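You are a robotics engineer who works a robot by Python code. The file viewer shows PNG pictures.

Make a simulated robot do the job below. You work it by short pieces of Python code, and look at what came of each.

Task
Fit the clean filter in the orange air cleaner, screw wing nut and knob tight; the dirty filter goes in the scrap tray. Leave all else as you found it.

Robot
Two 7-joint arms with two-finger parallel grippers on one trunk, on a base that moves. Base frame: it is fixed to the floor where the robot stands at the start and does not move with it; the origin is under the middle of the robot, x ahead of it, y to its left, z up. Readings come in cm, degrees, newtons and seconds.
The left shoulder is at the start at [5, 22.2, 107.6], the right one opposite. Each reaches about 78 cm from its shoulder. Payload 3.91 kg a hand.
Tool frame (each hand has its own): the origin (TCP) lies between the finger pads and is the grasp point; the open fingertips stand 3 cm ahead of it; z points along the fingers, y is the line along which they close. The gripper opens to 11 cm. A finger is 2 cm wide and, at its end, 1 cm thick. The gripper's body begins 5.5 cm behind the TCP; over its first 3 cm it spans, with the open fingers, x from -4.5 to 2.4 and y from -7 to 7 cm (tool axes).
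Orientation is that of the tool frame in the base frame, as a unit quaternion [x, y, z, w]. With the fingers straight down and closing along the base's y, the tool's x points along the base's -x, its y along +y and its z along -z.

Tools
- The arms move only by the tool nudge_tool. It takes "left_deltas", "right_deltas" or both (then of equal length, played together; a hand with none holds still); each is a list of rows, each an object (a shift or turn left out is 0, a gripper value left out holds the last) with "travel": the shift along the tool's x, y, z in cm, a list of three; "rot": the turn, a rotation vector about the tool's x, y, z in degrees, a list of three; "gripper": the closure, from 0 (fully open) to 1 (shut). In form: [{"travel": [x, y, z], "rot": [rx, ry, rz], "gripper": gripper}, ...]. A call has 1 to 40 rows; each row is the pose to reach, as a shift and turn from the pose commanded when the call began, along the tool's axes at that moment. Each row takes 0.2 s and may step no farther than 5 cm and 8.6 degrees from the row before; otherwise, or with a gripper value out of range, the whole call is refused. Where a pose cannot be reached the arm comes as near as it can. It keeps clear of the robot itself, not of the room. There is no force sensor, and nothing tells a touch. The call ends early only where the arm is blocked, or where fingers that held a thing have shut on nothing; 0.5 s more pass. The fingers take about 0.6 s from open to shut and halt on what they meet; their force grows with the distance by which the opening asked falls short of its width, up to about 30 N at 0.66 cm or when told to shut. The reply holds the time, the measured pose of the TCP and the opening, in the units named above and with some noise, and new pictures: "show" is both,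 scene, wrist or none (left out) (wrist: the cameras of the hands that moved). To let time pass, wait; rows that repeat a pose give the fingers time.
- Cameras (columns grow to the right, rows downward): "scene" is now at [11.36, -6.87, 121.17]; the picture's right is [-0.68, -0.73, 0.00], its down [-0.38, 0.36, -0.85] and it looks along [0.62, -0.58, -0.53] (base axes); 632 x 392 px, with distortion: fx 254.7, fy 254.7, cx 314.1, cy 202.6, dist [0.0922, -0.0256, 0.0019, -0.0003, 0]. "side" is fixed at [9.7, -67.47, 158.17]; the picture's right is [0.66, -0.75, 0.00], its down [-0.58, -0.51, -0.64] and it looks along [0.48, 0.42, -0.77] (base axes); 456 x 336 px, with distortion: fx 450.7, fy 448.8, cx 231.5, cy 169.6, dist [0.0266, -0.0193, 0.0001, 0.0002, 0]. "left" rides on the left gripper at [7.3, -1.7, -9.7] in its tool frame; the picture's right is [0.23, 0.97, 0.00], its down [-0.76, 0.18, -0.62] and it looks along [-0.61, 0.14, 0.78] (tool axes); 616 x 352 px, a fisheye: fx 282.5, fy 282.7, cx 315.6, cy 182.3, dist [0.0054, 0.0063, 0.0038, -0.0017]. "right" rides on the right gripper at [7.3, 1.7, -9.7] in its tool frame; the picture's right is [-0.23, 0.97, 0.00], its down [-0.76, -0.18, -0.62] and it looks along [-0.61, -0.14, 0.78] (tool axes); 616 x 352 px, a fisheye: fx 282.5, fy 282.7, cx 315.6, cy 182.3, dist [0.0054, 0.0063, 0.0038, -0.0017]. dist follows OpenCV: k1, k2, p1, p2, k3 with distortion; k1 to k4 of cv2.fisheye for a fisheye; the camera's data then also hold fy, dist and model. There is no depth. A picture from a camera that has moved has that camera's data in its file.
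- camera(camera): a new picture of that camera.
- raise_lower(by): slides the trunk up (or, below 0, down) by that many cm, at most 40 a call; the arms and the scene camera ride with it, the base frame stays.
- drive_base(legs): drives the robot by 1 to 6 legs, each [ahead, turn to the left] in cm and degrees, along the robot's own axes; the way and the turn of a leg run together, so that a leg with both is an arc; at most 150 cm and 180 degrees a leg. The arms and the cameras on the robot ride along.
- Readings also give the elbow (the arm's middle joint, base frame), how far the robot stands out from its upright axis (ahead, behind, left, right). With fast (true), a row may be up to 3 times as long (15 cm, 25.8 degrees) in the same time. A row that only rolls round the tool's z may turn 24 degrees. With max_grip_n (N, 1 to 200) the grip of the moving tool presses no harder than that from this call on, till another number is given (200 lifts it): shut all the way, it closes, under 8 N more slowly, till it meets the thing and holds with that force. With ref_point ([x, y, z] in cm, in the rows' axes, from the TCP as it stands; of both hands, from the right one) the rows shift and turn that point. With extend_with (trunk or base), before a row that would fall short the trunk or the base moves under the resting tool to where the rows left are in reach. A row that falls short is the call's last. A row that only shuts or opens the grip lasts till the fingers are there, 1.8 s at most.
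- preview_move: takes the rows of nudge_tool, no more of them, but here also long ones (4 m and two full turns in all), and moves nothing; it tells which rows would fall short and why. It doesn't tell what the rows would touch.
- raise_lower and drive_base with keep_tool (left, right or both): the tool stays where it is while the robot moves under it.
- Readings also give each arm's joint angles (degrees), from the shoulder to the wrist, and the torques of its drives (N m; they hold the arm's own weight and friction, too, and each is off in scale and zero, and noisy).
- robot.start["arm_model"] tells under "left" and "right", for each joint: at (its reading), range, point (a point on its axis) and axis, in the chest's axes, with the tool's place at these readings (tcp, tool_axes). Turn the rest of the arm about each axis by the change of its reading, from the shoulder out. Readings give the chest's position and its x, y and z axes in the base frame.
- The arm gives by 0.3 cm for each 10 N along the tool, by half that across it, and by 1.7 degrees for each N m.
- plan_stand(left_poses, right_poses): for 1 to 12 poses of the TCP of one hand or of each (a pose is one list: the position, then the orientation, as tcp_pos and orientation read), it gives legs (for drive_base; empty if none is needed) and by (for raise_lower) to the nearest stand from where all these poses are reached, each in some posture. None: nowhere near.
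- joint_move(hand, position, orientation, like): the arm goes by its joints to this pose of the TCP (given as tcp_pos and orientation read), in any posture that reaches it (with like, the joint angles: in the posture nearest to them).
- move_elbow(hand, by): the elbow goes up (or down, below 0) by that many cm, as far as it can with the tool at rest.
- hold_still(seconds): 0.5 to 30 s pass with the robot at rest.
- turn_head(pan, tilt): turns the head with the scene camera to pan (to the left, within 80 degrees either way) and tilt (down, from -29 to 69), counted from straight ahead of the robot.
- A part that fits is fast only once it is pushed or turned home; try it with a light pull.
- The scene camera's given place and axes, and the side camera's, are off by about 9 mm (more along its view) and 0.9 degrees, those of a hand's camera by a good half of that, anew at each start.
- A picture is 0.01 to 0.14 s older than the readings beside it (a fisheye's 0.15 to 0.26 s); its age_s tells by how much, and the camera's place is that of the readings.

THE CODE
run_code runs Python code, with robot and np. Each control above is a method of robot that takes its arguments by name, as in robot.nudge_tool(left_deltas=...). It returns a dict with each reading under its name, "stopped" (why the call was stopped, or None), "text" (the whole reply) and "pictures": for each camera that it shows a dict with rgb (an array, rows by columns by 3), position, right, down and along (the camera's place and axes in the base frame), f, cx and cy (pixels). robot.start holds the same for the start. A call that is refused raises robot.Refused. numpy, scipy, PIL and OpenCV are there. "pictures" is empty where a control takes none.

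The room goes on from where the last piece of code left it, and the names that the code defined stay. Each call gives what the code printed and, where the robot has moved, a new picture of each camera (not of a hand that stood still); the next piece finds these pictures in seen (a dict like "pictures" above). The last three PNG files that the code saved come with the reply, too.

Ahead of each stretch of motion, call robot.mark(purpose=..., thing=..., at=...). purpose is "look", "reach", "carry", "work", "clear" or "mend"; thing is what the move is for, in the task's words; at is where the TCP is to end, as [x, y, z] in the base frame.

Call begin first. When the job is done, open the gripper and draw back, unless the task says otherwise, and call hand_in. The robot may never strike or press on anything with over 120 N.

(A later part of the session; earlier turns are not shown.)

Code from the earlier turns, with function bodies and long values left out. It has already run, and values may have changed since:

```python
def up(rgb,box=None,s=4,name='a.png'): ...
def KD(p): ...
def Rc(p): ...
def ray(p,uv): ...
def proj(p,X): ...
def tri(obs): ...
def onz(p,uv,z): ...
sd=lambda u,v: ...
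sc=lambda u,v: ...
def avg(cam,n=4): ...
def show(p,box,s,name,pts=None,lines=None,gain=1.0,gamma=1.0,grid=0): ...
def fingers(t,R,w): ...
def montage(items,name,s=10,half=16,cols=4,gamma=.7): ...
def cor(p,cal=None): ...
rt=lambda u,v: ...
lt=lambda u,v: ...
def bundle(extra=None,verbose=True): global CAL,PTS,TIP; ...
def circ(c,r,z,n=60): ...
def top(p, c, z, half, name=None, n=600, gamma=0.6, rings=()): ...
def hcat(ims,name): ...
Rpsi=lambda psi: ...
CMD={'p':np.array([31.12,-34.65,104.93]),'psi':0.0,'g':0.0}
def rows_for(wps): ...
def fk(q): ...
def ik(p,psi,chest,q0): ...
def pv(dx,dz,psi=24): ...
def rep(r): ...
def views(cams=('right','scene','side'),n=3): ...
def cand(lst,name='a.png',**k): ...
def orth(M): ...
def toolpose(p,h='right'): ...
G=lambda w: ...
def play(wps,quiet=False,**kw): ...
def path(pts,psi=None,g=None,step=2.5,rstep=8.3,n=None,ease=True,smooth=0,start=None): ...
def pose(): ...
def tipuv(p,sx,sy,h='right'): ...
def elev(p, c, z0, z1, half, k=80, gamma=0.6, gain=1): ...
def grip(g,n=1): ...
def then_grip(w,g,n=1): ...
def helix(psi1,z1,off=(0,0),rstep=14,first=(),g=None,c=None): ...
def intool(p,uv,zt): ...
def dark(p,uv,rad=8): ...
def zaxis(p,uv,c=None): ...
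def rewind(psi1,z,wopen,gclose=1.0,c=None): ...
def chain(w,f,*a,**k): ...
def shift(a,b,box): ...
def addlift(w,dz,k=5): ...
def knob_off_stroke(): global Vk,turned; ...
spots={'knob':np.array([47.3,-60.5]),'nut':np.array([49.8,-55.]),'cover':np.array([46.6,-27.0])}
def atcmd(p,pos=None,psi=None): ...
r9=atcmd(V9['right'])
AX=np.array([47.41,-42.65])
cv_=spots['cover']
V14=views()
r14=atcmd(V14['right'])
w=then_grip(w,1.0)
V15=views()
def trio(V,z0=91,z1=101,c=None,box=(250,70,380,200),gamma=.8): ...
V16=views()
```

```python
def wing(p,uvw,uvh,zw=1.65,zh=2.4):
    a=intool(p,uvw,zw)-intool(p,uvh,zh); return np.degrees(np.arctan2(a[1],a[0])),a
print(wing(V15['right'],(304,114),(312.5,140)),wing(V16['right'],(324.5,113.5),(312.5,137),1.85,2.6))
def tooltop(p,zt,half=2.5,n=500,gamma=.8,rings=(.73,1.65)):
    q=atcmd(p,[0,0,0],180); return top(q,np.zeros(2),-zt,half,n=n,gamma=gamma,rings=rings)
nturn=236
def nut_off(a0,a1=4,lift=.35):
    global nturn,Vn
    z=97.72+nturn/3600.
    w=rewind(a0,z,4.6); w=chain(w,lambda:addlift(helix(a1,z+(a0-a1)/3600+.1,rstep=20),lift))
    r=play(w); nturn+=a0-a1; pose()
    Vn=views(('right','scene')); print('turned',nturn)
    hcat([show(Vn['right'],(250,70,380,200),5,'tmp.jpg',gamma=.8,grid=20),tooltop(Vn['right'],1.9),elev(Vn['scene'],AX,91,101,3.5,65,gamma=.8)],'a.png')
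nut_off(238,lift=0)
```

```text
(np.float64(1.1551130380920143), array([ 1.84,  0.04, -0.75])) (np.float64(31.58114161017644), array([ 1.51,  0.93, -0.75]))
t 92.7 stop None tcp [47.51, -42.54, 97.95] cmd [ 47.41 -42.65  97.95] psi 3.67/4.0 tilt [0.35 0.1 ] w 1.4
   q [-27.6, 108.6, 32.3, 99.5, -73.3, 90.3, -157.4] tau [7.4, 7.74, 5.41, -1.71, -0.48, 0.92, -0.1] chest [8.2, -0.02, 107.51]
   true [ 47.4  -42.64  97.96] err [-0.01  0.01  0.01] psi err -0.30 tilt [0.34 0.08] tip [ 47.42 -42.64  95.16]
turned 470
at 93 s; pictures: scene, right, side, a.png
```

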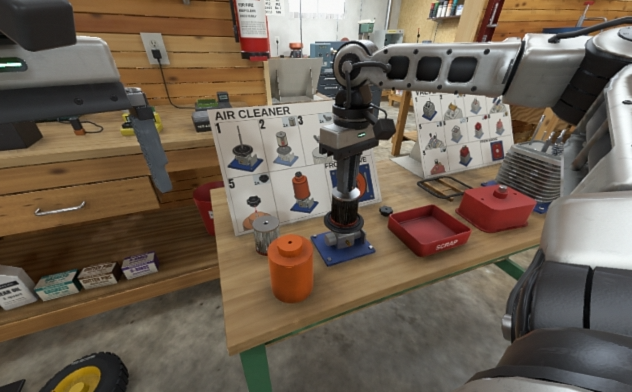

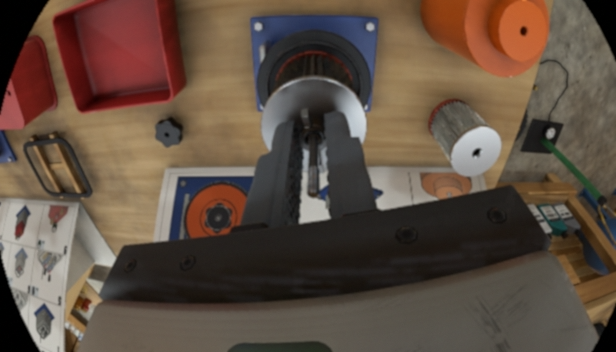

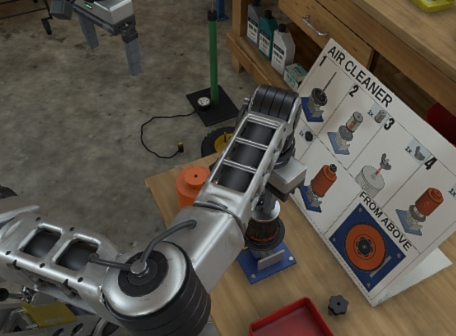

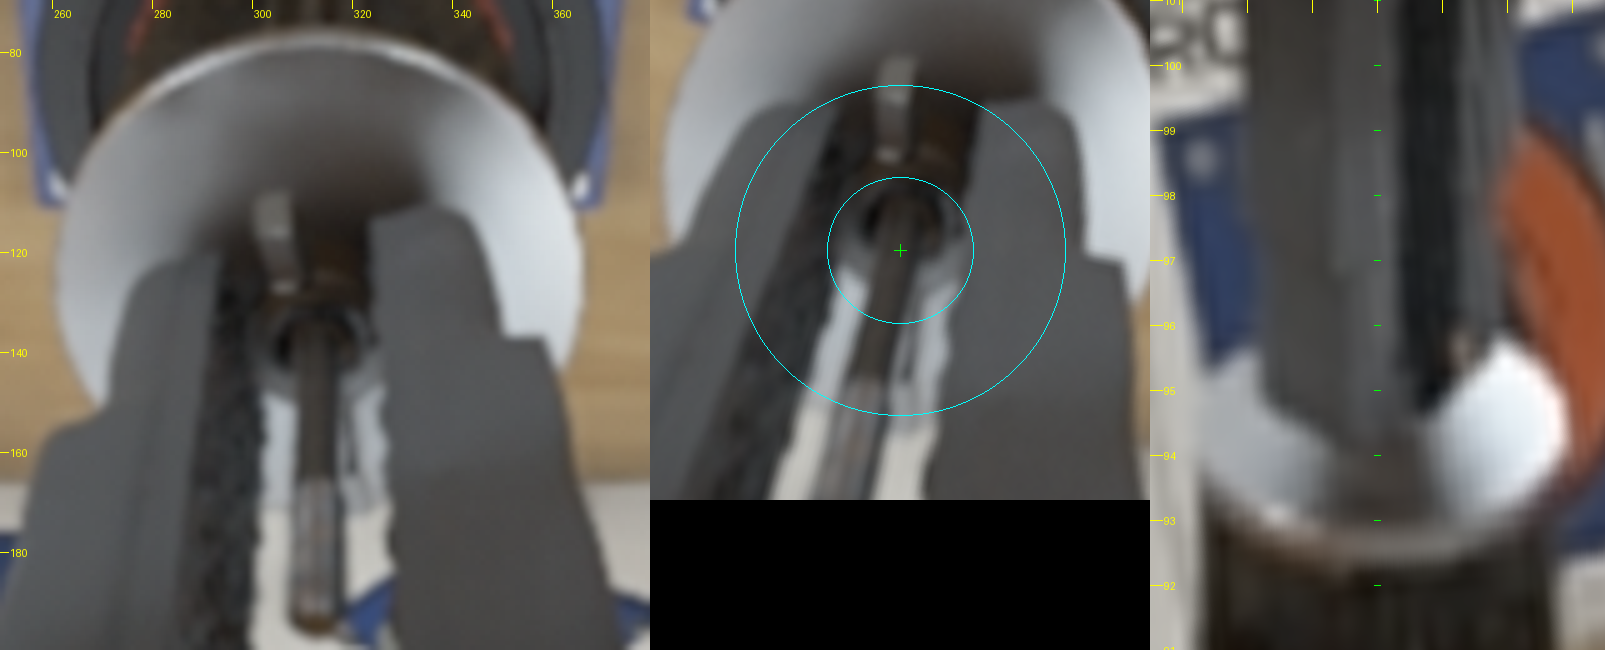

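```python
nut_off(340)
```

```text
t 101.3 stop None tcp [47.47, -42.55, 97.99] cmd [ 47.41 -42.65  98.39] psi 3.55/4.0 tilt [-0.22  0.24] w 1.49
   q [-28.0, 108.7, 32.9, 99.1, -72.8, 90.9, -157.6] tau [9.69, 9.82, 8.11, -2.54, -0.42, 0.85, -0.1] chest [8.06, -0.05, 107.5]
   true [ 47.39 -42.64  98.11] err [-0.02  0.01 -0.28] psi err -0.24 tilt [-0.19  0.33] tip [ 47.38 -42.62  95.31]
turned 806
at 101 s; pictures: scene, side, a.png
```

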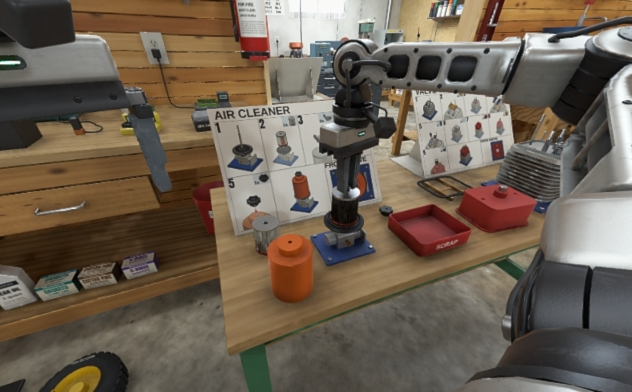

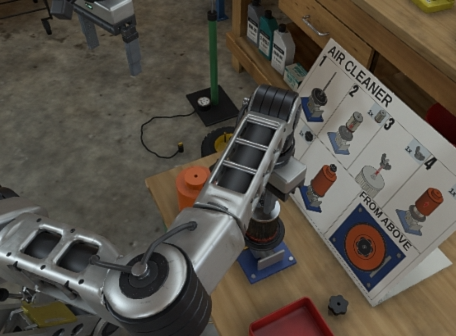

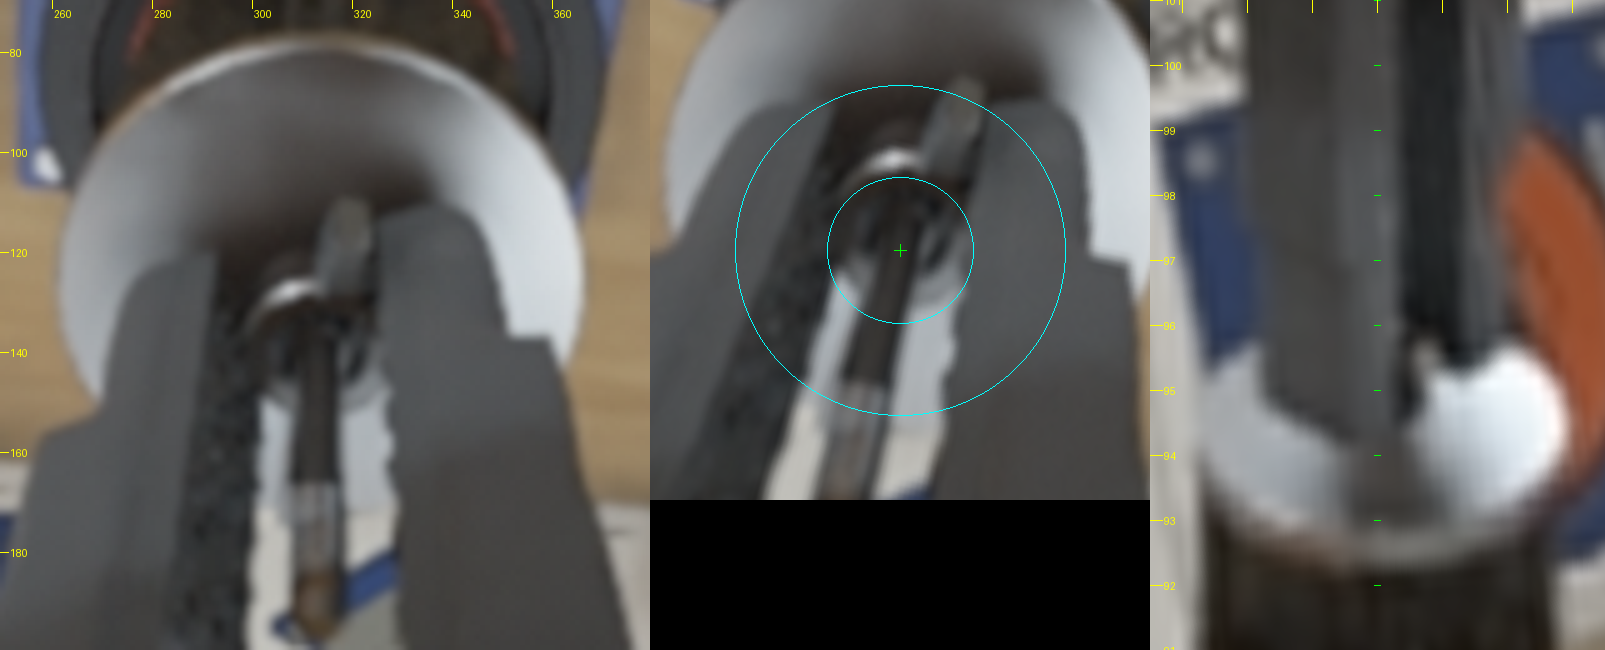

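```python
nut_off(207)
```

```text
t 107.4 stop None tcp [47.47, -42.58, 98.02] cmd [ 47.41 -42.65  98.45] psi 3.78/4.0 tilt [0.   0.11] w 1.38
   q [-27.7, 109.0, 32.4, 99.2, -72.9, 90.3, -157.4] tau [8.38, 8.81, 7.57, -1.43, 0.18, 0.81, -0.1] chest [8.06, -0.02, 107.61]
   true [ 47.43 -42.58  98.23] err [ 0.02  0.07 -0.22] psi err -0.19 tilt [0.31 0.07] tip [ 47.44 -42.57  95.43]
turned 1009
at 107 s; pictures: scene, side, a.png
```

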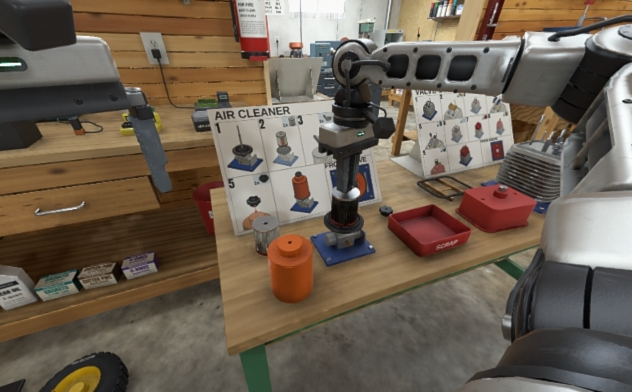

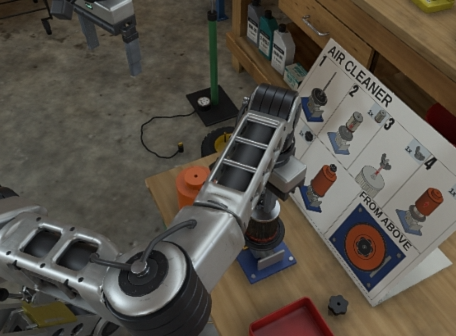

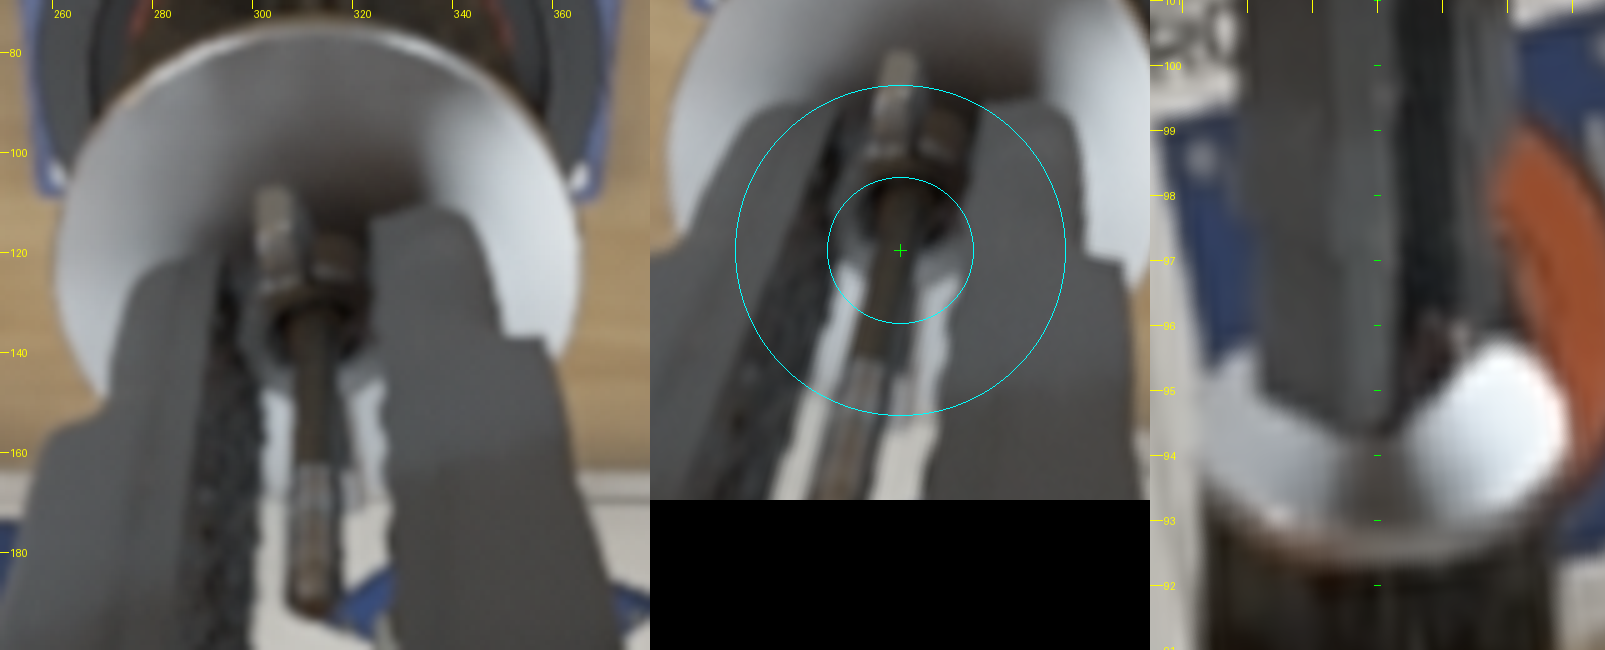

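```python
def nut_off(a0,a1=4,lift=.35):
    global nturn,Vn
    z=97.52+nturn/3600.
    w=rewind(a0,z,4.6); w=chain(w,lambda:addlift(helix(a1,z+(a0-a1)/3600+.1,rstep=20),lift,3))
    r=play(w); nturn+=a0-a1; pose()
    Vn=views(('right','scene')); print('turned',nturn)
    hcat([show(Vn['right'],(250,70,380,200),5,'tmp.jpg',gamma=.6,grid=20),tooltop(Vn['right'],1.9,gamma=.6),elev(Vn['scene'],AX,91,101,3.5,65,gamma=.7)],'a.png')
nut_off(340)
```

```text
t 115.8 stop None tcp [47.3, -42.63, 98.36] cmd [ 47.41 -42.65  98.34] psi 3.90/4.0 tilt [0.   0.11] w 1.53
   q [-27.6, 108.7, 33.0, 99.1, -73.0, 91.1, -157.4] tau [7.4, 8.41, 5.93, -1.6, -0.01, 0.27, -0.01] chest [8.05, 0.01, 107.7]
   true [ 47.3  -42.56  98.42] err [-0.11  0.09  0.07] psi err -0.16 tilt [0.23 0.05] tip [ 47.31 -42.56  95.62]
turned 1345
at 116 s; pictures: scene, side, a.png
```

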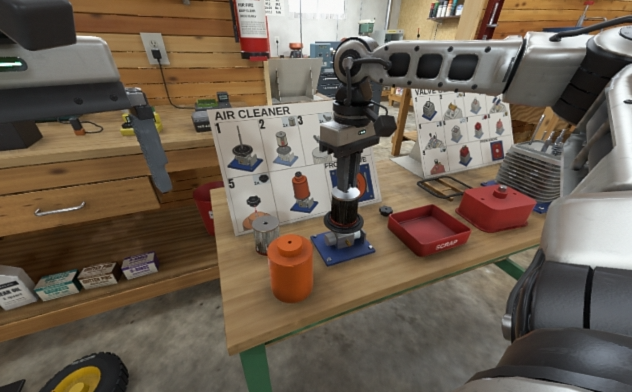

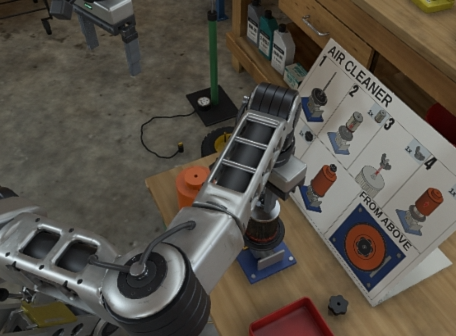

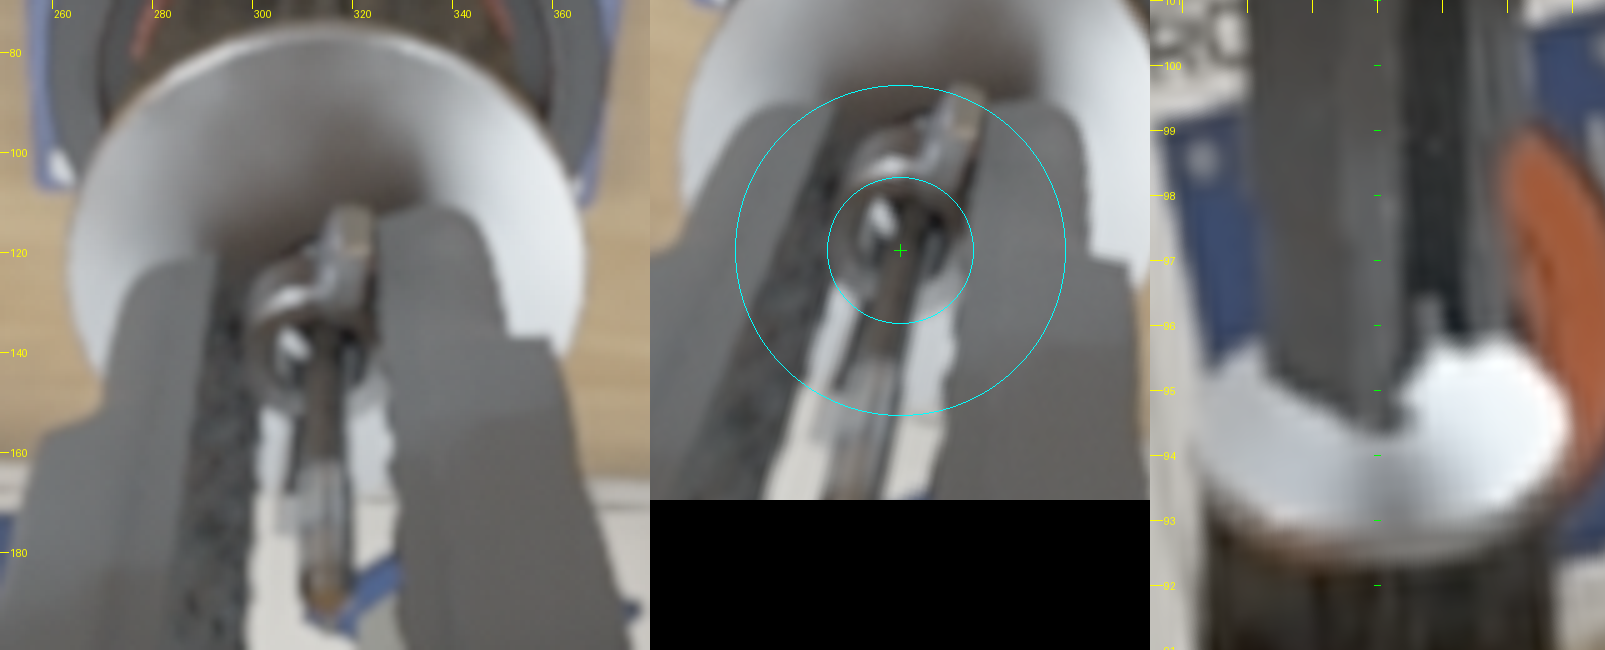

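```python
nu=spots['nut']
robot.mark(purpose='carry',thing='wing nut',at=[nu[0],nu[1],83.4])
VN_off=Vn
r=play(path([[47.43,-42.58,98.8],[47.43,-42.58,100.3]],step=.5)); pose()
V17=views(('right','scene'))
def nutview(V,z0=94,z1=104,c=None):
    hcat([show(V['right'],(265,85,360,180),7,'tmp.jpg',gamma=.6,grid=10),tooltop(V['right'],2.3,gamma=.6),elev(V['scene'],AX if c is None else c,z0,z1,3.5,65,gamma=.7)],'a.png')
nutview(V17)
```

```text
t 117.3 stop None tcp [47.31, -42.56, 100.35] cmd [ 47.43 -42.58 100.3 ] psi 4.13/4.0 tilt [0.12 0.11] w 1.53
   q [-26.0, 110.1, 33.8, 97.6, -71.3, 93.4, -157.7] tau [6.9, 7.83, 5.65, -1.84, -0.02, 0.18, -0.07] chest [8.05, 0.01, 107.7]
   true [ 47.29 -42.55 100.38] err [-0.14  0.03  0.08] psi err 0.04 tilt [0.16 0.16] tip [ 47.3  -42.54  97.58]
at 117 s; pictures: scene, right, side, a.png
```

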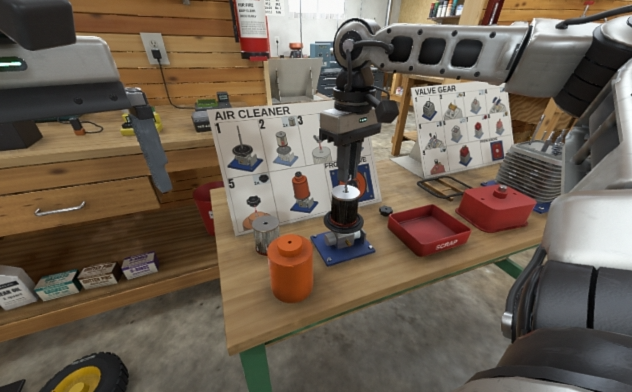

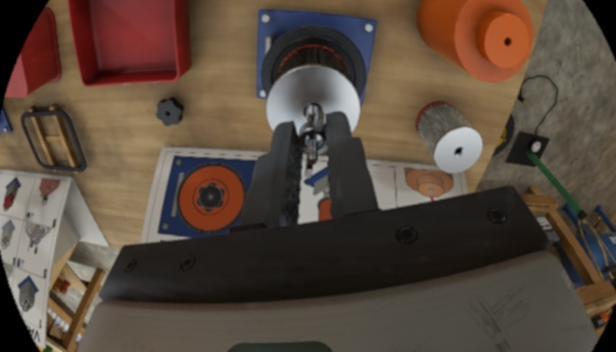

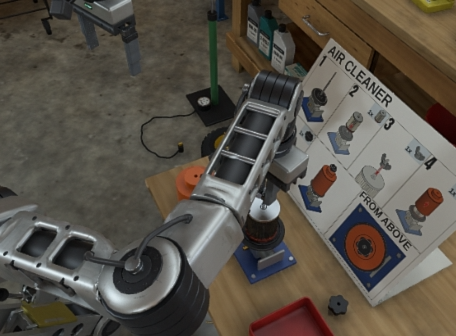

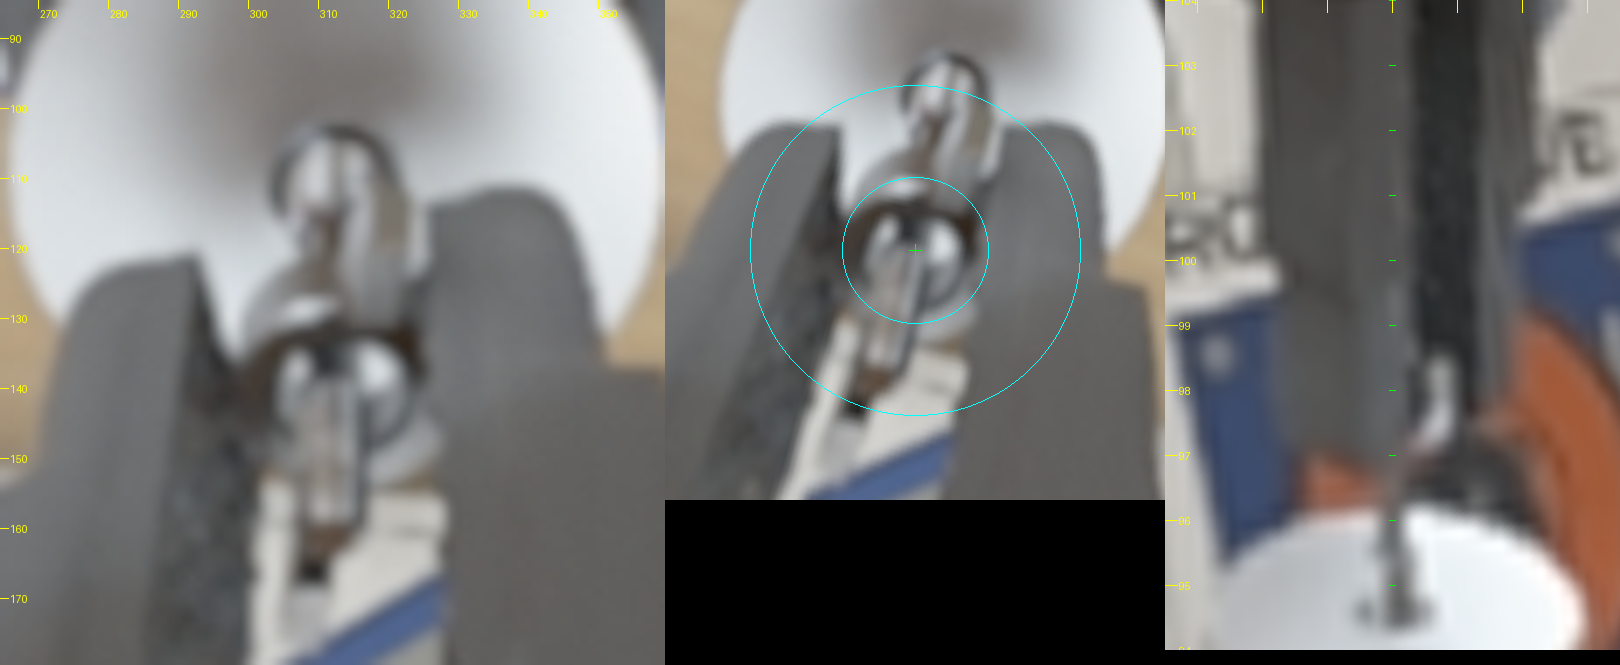

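```python
nu=spots['nut']=np.array([36.9,-47.3])
robot.mark(purpose='carry',thing='wing nut',at=[nu[0],nu[1],83.3])
w=path([[47.42,-42.62,101],[47.42,-42.62,104.2]],step=.7)
r=play(w); V18=views(); r18=atcmd(V18['right']); nutview(V18)
w=path([np.r_[AX,105.5],np.r_[nu,105.5],np.r_[nu,84.8]],psi=26,smooth=4,step=2.5); w=chain(w,path,[np.r_[nu,83.3]],step=.5)
print(robot.preview_move(right_deltas=rows_for(w))['text'])
```

```text
t 119.2 stop None tcp [47.47, -42.67, 104.29] cmd [ 47.42 -42.62 104.2 ] psi 4.13/4.0 tilt [0.12 0.11] w 1.53
   q [-23.6, 113.2, 35.3, 93.9, -68.0, 97.6, -158.9] tau [7.33, 8.3, 5.6, -1.76, 0.03, 0.11, -0.08] chest [8.05, 0.01, 107.7]
every row is in reach
at 119 s; pictures: scene, right, side, a.png
```

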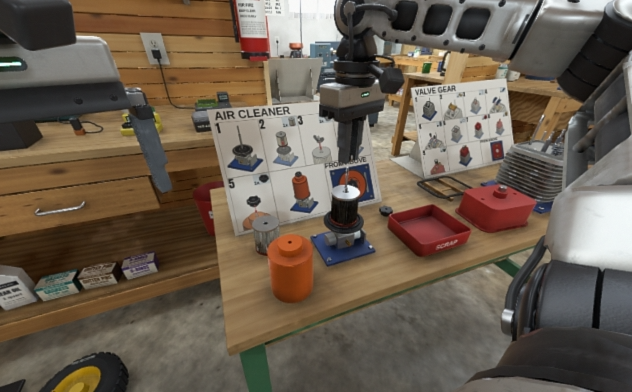

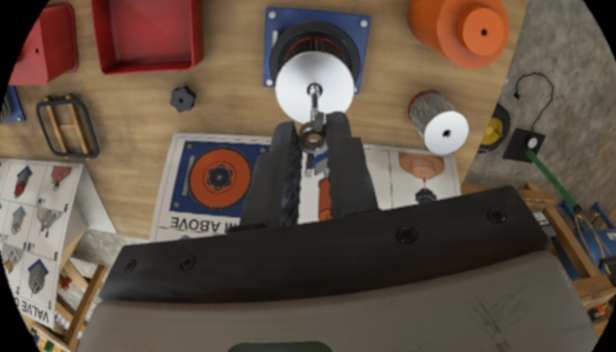

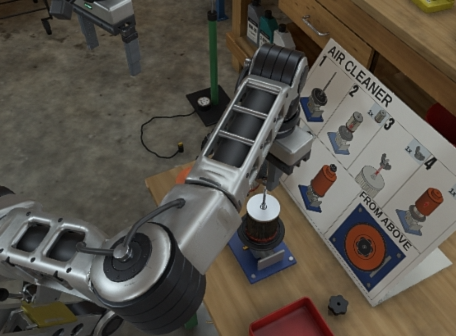

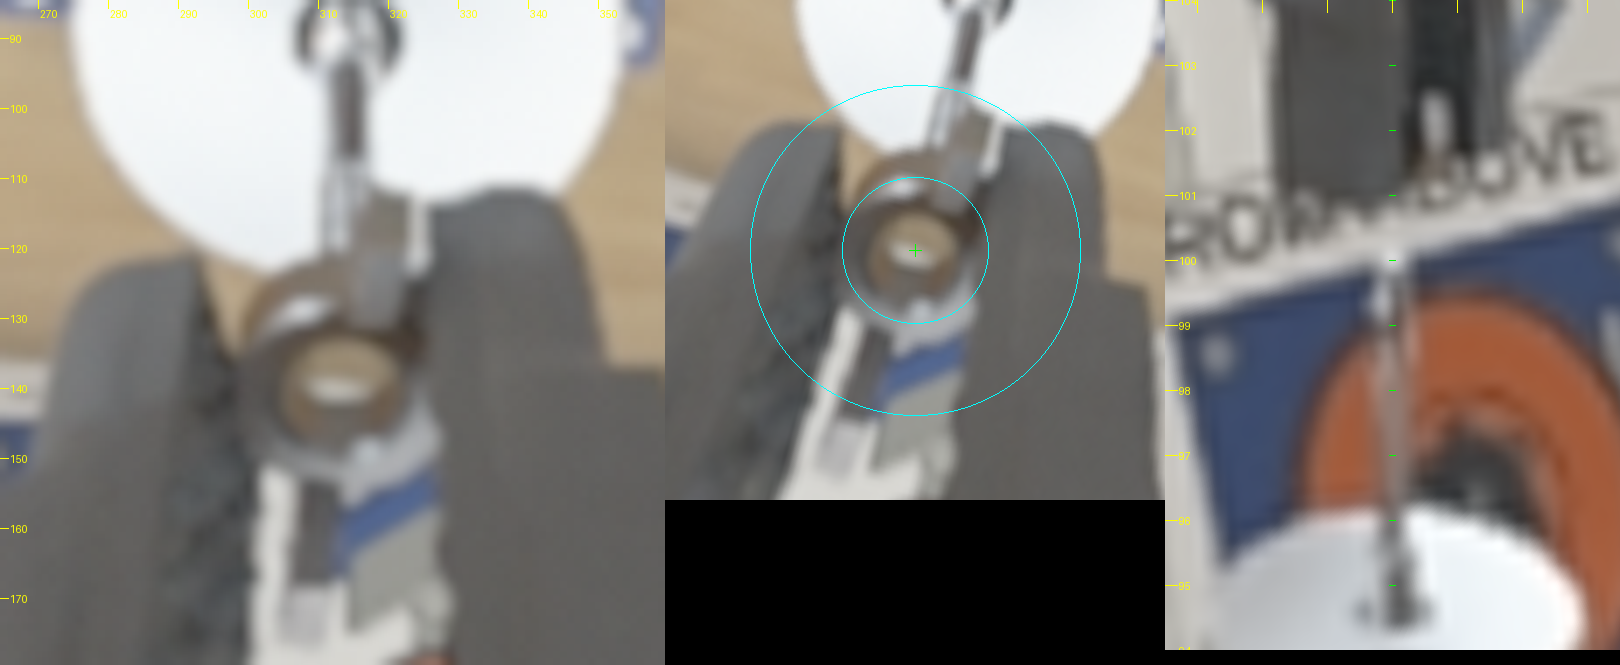

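```python
w=path([np.r_[nu,104.8],np.r_[nu,84.8]],psi=26,smooth=5,step=2.5); w=chain(w,path,[np.r_[nu,83.3]],step=.5)
r=play(w); pose(); V19=views(); nutview(V19,77,87,nu)
```

```text
t 124.0 stop None tcp [36.92, -47.29, 83.28] cmd [ 36.9 -47.3  83.3] psi 26.02/26.0 tilt [-0.16 -0.2 ] w 1.53
   q [35.4, 104.7, -55.4, 114.8, -86.7, 68.0, -140.7] tau [2.52, 8.03, 4.99, -0.57, -0.17, 0.02, 0.01] chest [8.05, 0.01, 107.71]
   true [ 36.77 -47.18  83.37] err [-0.13  0.12  0.07] psi err 0.05 tilt [-0.15 -0.16] tip [ 36.76 -47.19  80.57]
at 124 s; pictures: scene, right, side, a.png
```

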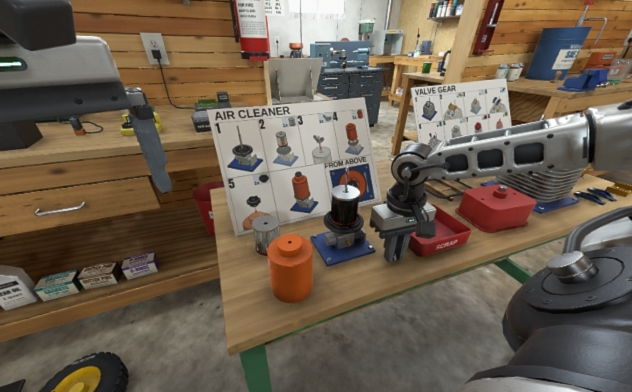

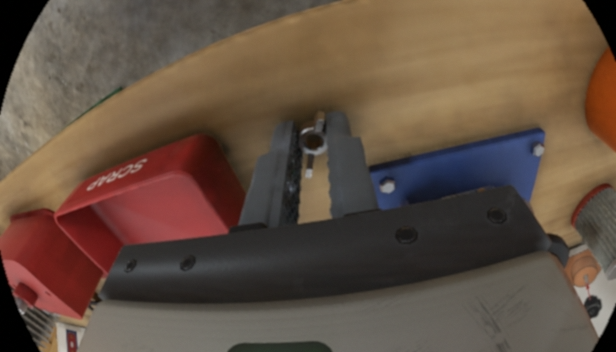

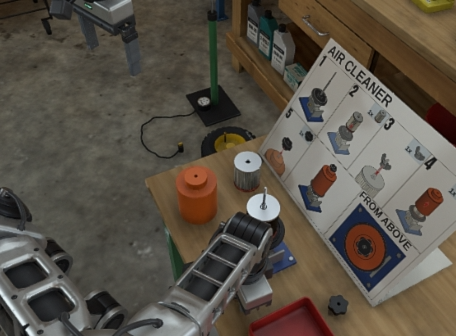

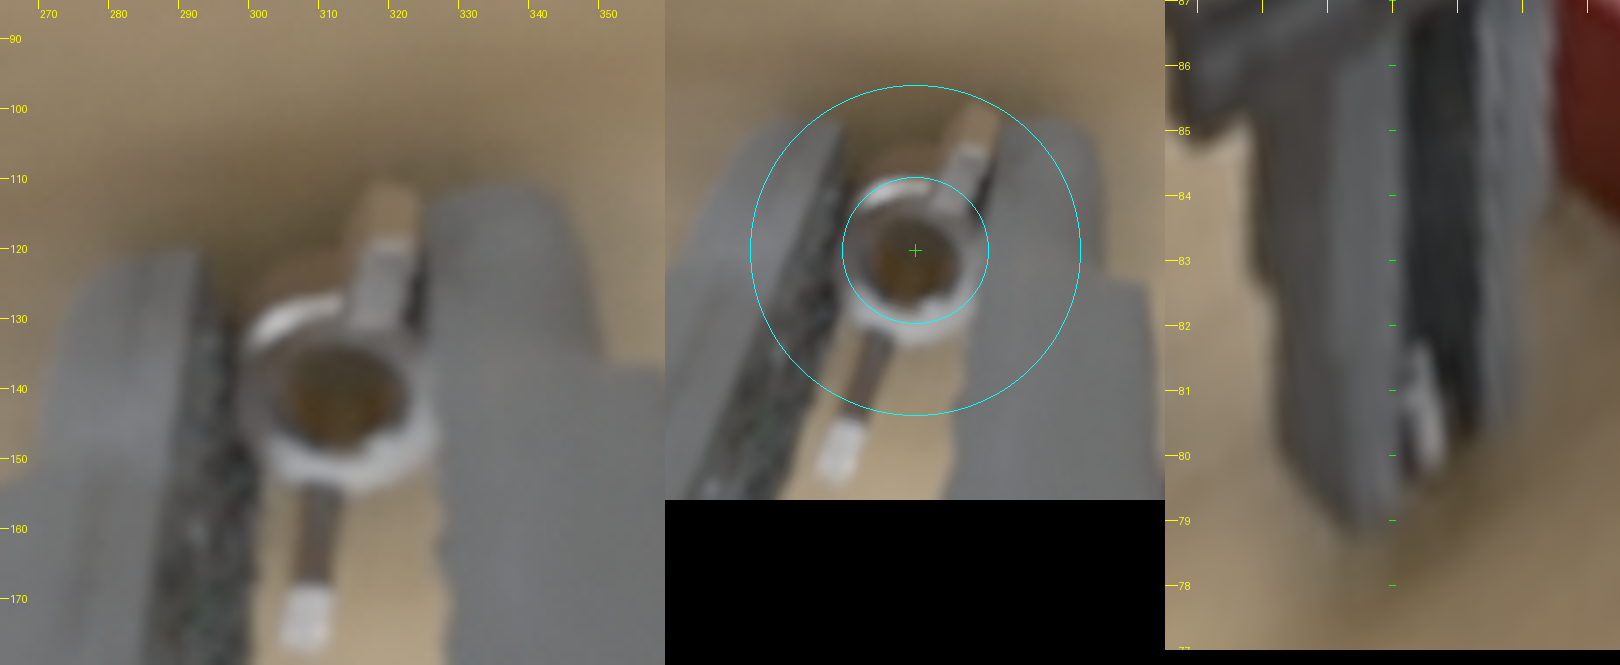

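```python
NUT_SET=dict(p=CMD['p'].copy(),psi=CMD['psi'])
robot.mark(purpose='clear',thing='wing nut',at=[nu[0],nu[1],87])
w=grip(G(1.6))+grip(G(3.4)); w=chain(w,path,[np.r_[nu,87]],step=1.5)
r=play(w); V20=views(); r20=atcmd(V20['right']); nutview(V20,77,87,nu)
robot.mark(purpose='reach',thing='dirty filter',at=[AX[0],AX[1],95.4])
w=path([np.r_[nu,106],np.r_[AX,106],np.r_[AX,101]],psi=40,smooth=4,step=2.5)
w=[(p,a,G(8.2) if p[2]>91 else None) for p,a,g in w]
r=play(w); V21=views(('right',)); r21=atcmd(V21['right'])
show(r21,(220,30,410,200),5,'b.png',gamma=.8,grid=20,lines=[proj(cor(r21),L) for L in (circ(AX,2.87,94.58),circ(AX,.3,100))])
```

```text
t 125.9 stop None tcp [36.72, -47.22, 87.12] cmd [ 36.9 -47.3  87. ] psi 26.02/26.0 tilt [-0.16 -0.2 ] w 3.41
   q [37.5, 107.5, -51.3, 115.6, -82.6, 73.3, -141.9] tau [3.2, 8.52, 5.32, -0.75, 0.02, 0.21, -0.07] chest [8.05, 0.01, 107.71]
t 129.5 stop None tcp [47.49, -42.43, 101.0] cmd [ 47.41 -42.65 101.  ] psi 39.99/40.0 tilt [-0.25 -0.03] w 8.18
   q [-15.4, 122.1, 13.5, 96.8, -59.7, 82.9, -127.1] tau [6.38, 8.65, 5.23, -2.35, -0.04, 0.04, 0.01] chest [8.05, 0.01, 107.72]
at 129 s; pictures: scene, right, side, a.png, b.png
```

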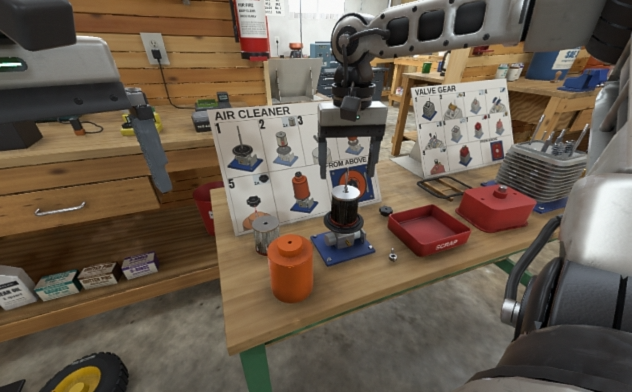

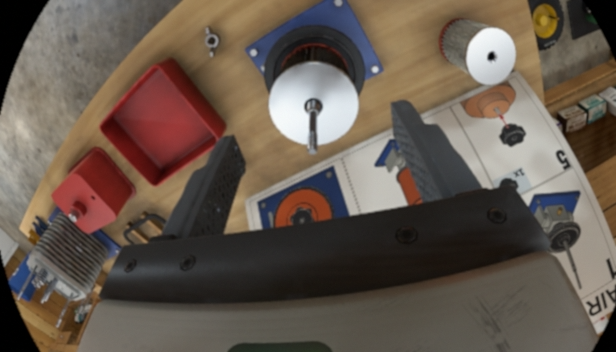

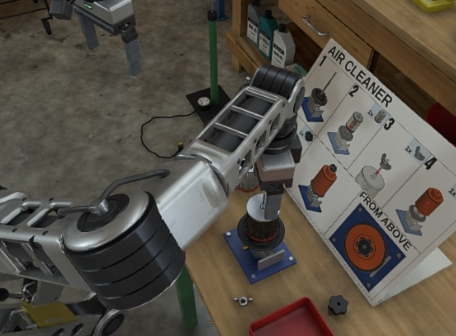

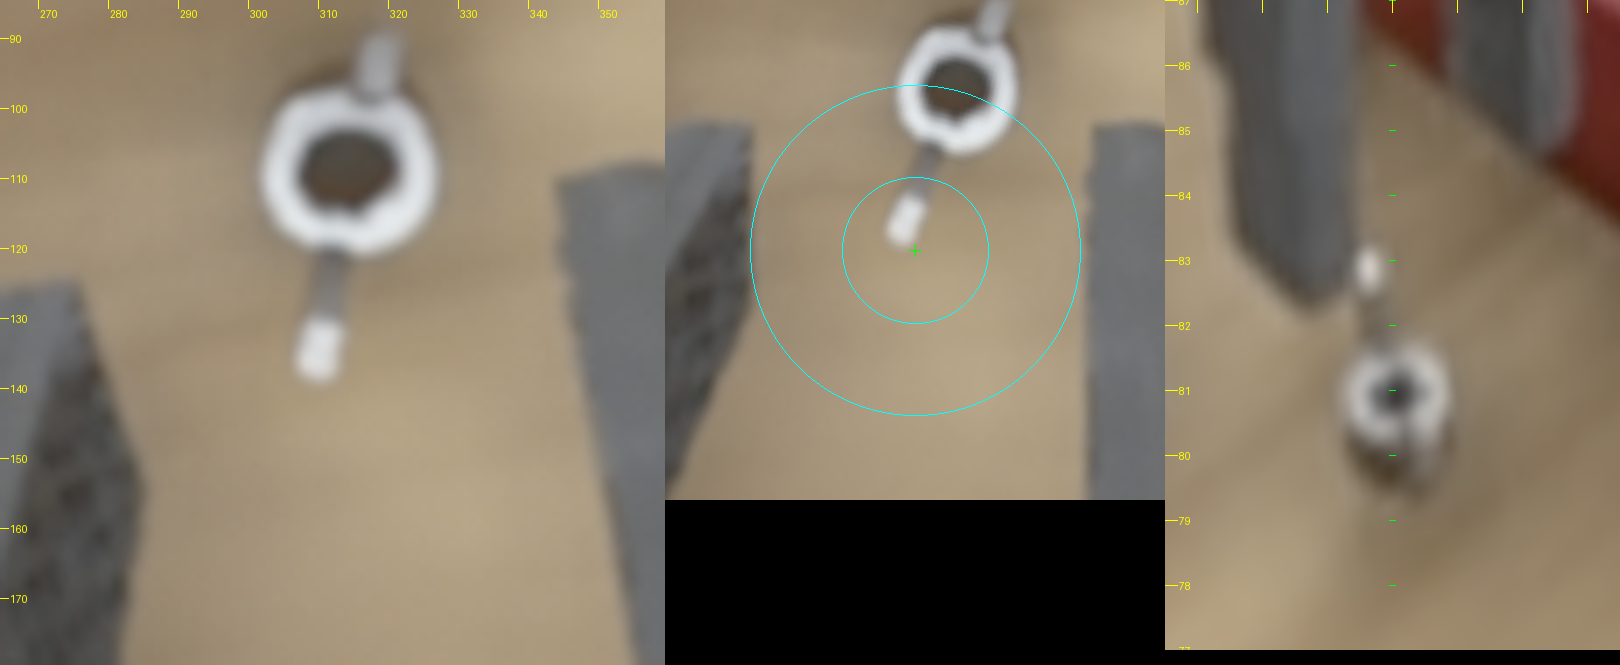

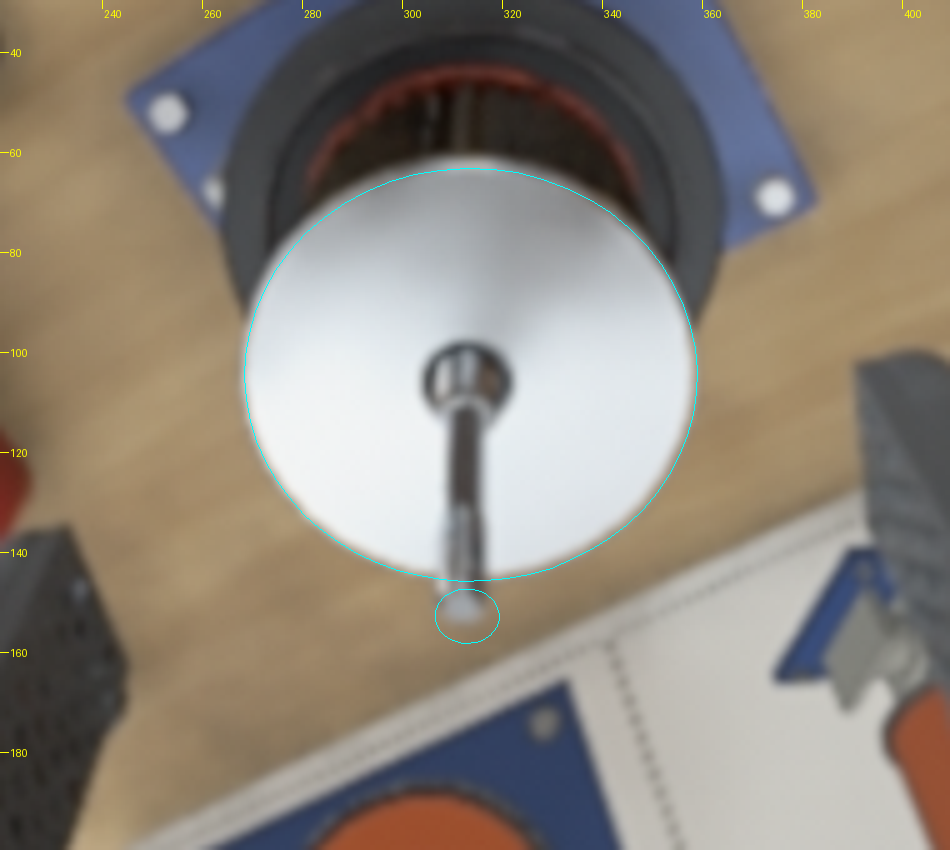

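```python
w=path([np.r_[AX,95.4]],step=1.5); w=then_grip(w,G(8.2)); w=then_grip(w,1.0)
r=play(w,max_grip_n=20); V22=views(('right','scene')); r22=atcmd(V22['right'])
TR=onz(cor(r9),[(185,49),(237,119),(167,168),(116,111)],84.0); print(TR,TR.mean(0))
tray=TR.mean(0)[:2]
robot.mark(purpose='carry',thing='dirty filter',at=[tray[0],tray[1],88.1])
w=path([np.r_[AX,96.6]],step=.6,ease=False); w=chain(w,path,[np.r_[AX,109.3]],step=1.8)
r=play(w); V23=views(); r23=atcmd(V23['right'])
hcat([show(r22,(220,30,410,240),4,'tmp.jpg',gamma=.8,grid=20),show(r23,(220,30,410,240),4,'tmp.jpg',gamma=.8,grid=20)],'a.png')
hcat([elev(V23['scene'],AX,82,112,6,30),elev(V23['side'],AX,82,112,6,30),top(r23,tray,84,10,gamma=.8,rings=(2.9,))],'b.png')
```

```text
t 132.1 stop None tcp [47.47, -42.59, 95.45] cmd [ 47.41 -42.65  95.4 ] psi 39.99/40.0 tilt [-0.25 -0.03] w 5.74
   q [-19.7, 119.2, 11.1, 100.5, -64.3, 75.6, -125.1] tau [6.66, 8.29, 4.99, -2.17, -0.05, 0.11, -0.03] chest [8.05, 0.01, 107.72]
[[ 34.44 -50.11  84.  ]
 [ 44.33 -54.48  84.  ]
 [ 38.94 -67.75  84.  ]
 [ 28.38 -63.3   84.  ]] [ 36.52 -58.91  84.  ]
t 135.1 stop None tcp [47.51, -42.61, 109.34] cmd [ 47.41 -42.65 109.3 ] psi 39.99/40.0 tilt [-0.25 -0.03] w 5.74
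   q [-12.6, 127.7, 18.4, 87.5, -53.4, 93.9, -131.0] tau [7.16, 8.58, 4.98, -3.27, 0.04, 0.14, 0.0] chest [8.06, -0.0, 107.72]
at 135 s; pictures: scene, right, side, a.png, b.png
```

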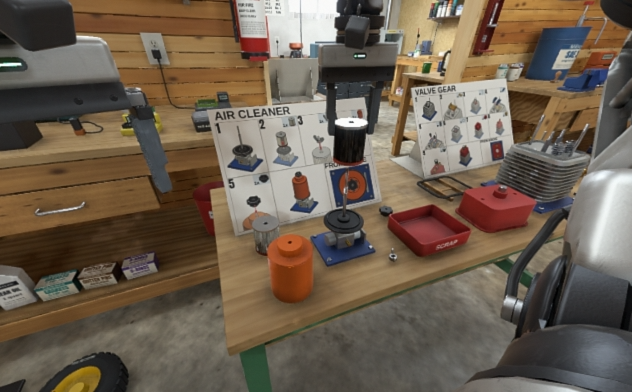

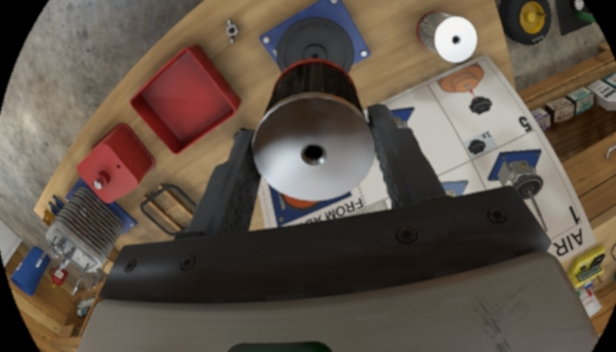

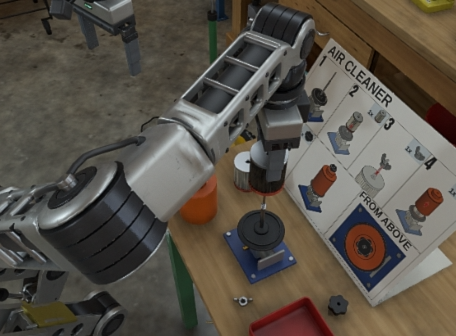

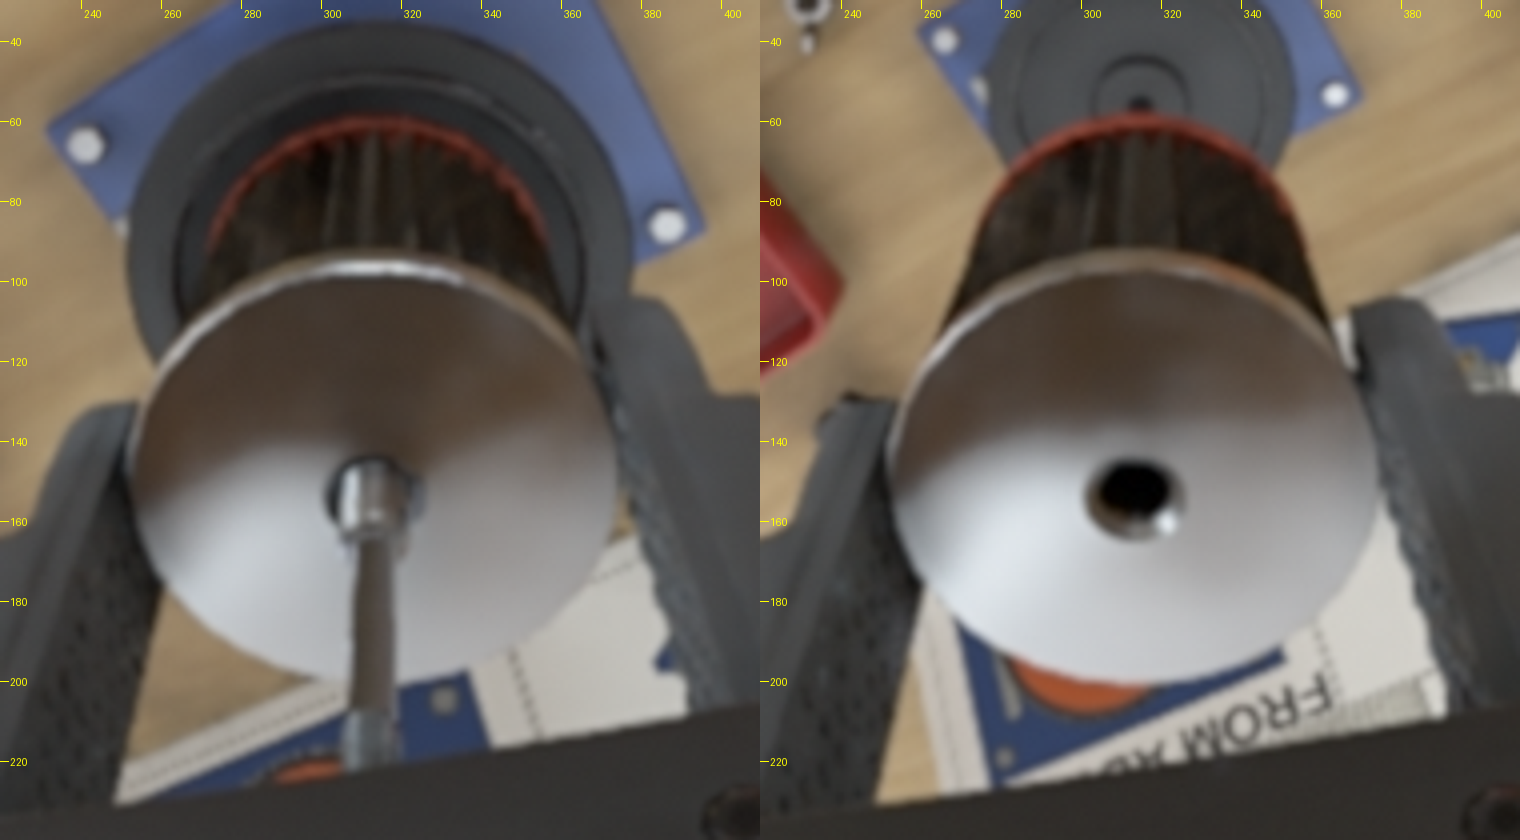

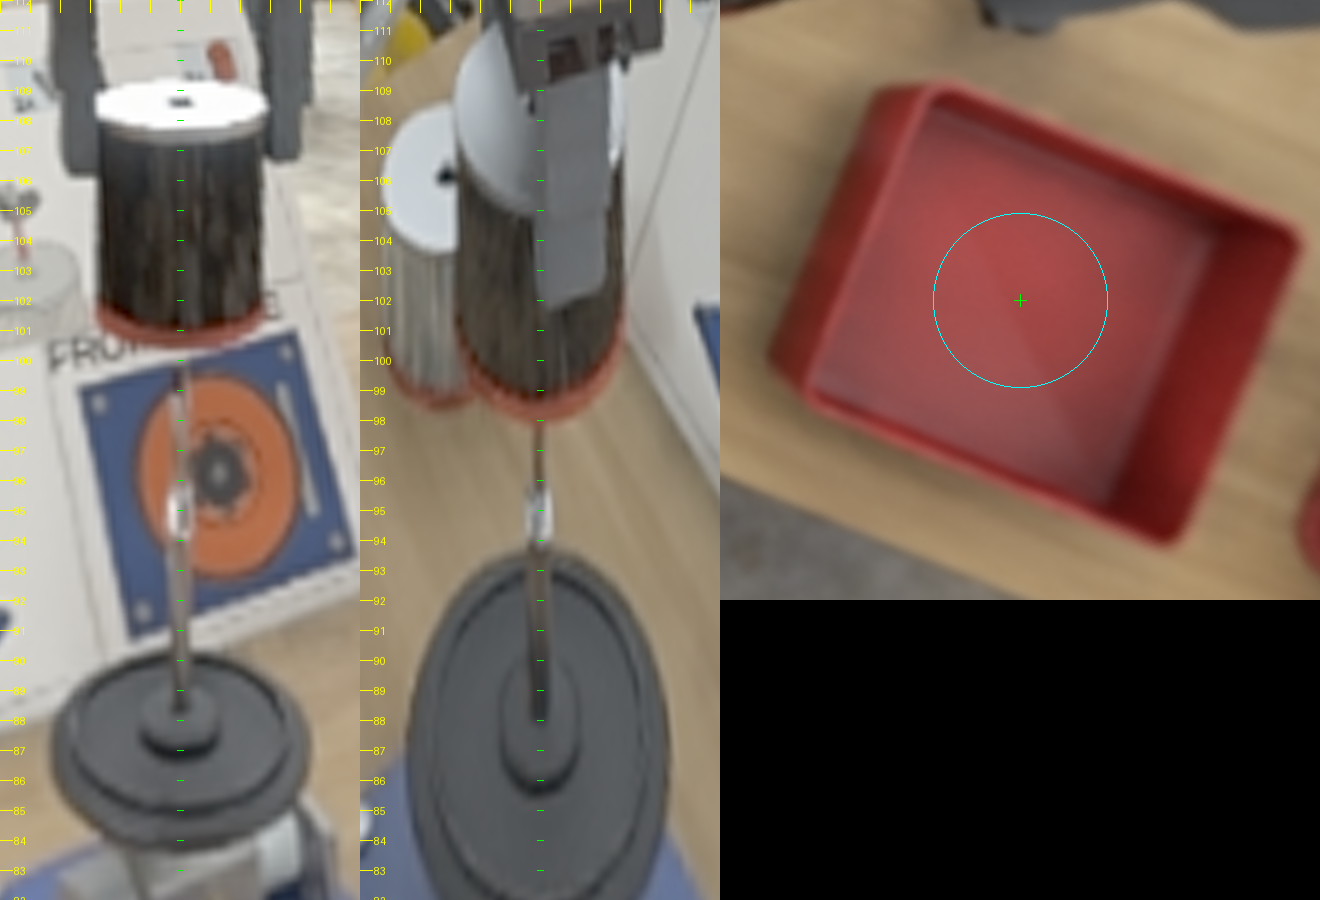

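```python
tray=np.array([36.1,-59.7])
robot.mark(purpose='carry',thing='dirty filter',at=[tray[0],tray[1],88.0])
w=path([np.r_[tray,109.3],np.r_[tray,89.6]],smooth=8,step=2.5); w=chain(w,path,[np.r_[tray,87.95]],step=.55)
print(robot.preview_move(right_deltas=rows_for(w))['text'])
r=play(w); pose(); V24=views(('right','scene'))
print(dark(V23['right'],(313,153),14),dark(V24['right'],(313,153),14))
```

```text
every row is in reach
t 139.8 stop None tcp [36.04, -59.77, 88.39] cmd [ 36.1  -59.7   87.95] psi 39.99/40.0 tilt [-0.19 -0.18] w 5.74
   q [35.9, 107.9, -52.9, 90.7, -75.4, 74.9, -154.1] tau [1.0, 8.06, 3.4, -1.36, -0.11, -0.12, -0.04] chest [8.03, 0.05, 107.7]
   true [ 35.94 -59.63  88.51] err [-0.16  0.07  0.56] psi err -0.06 tilt [-0.08 -0.16] tip [ 35.94 -59.64  85.71]
[312.64 152.44] [313.06 152.65]
at 140 s; pictures: scene, right, side
```

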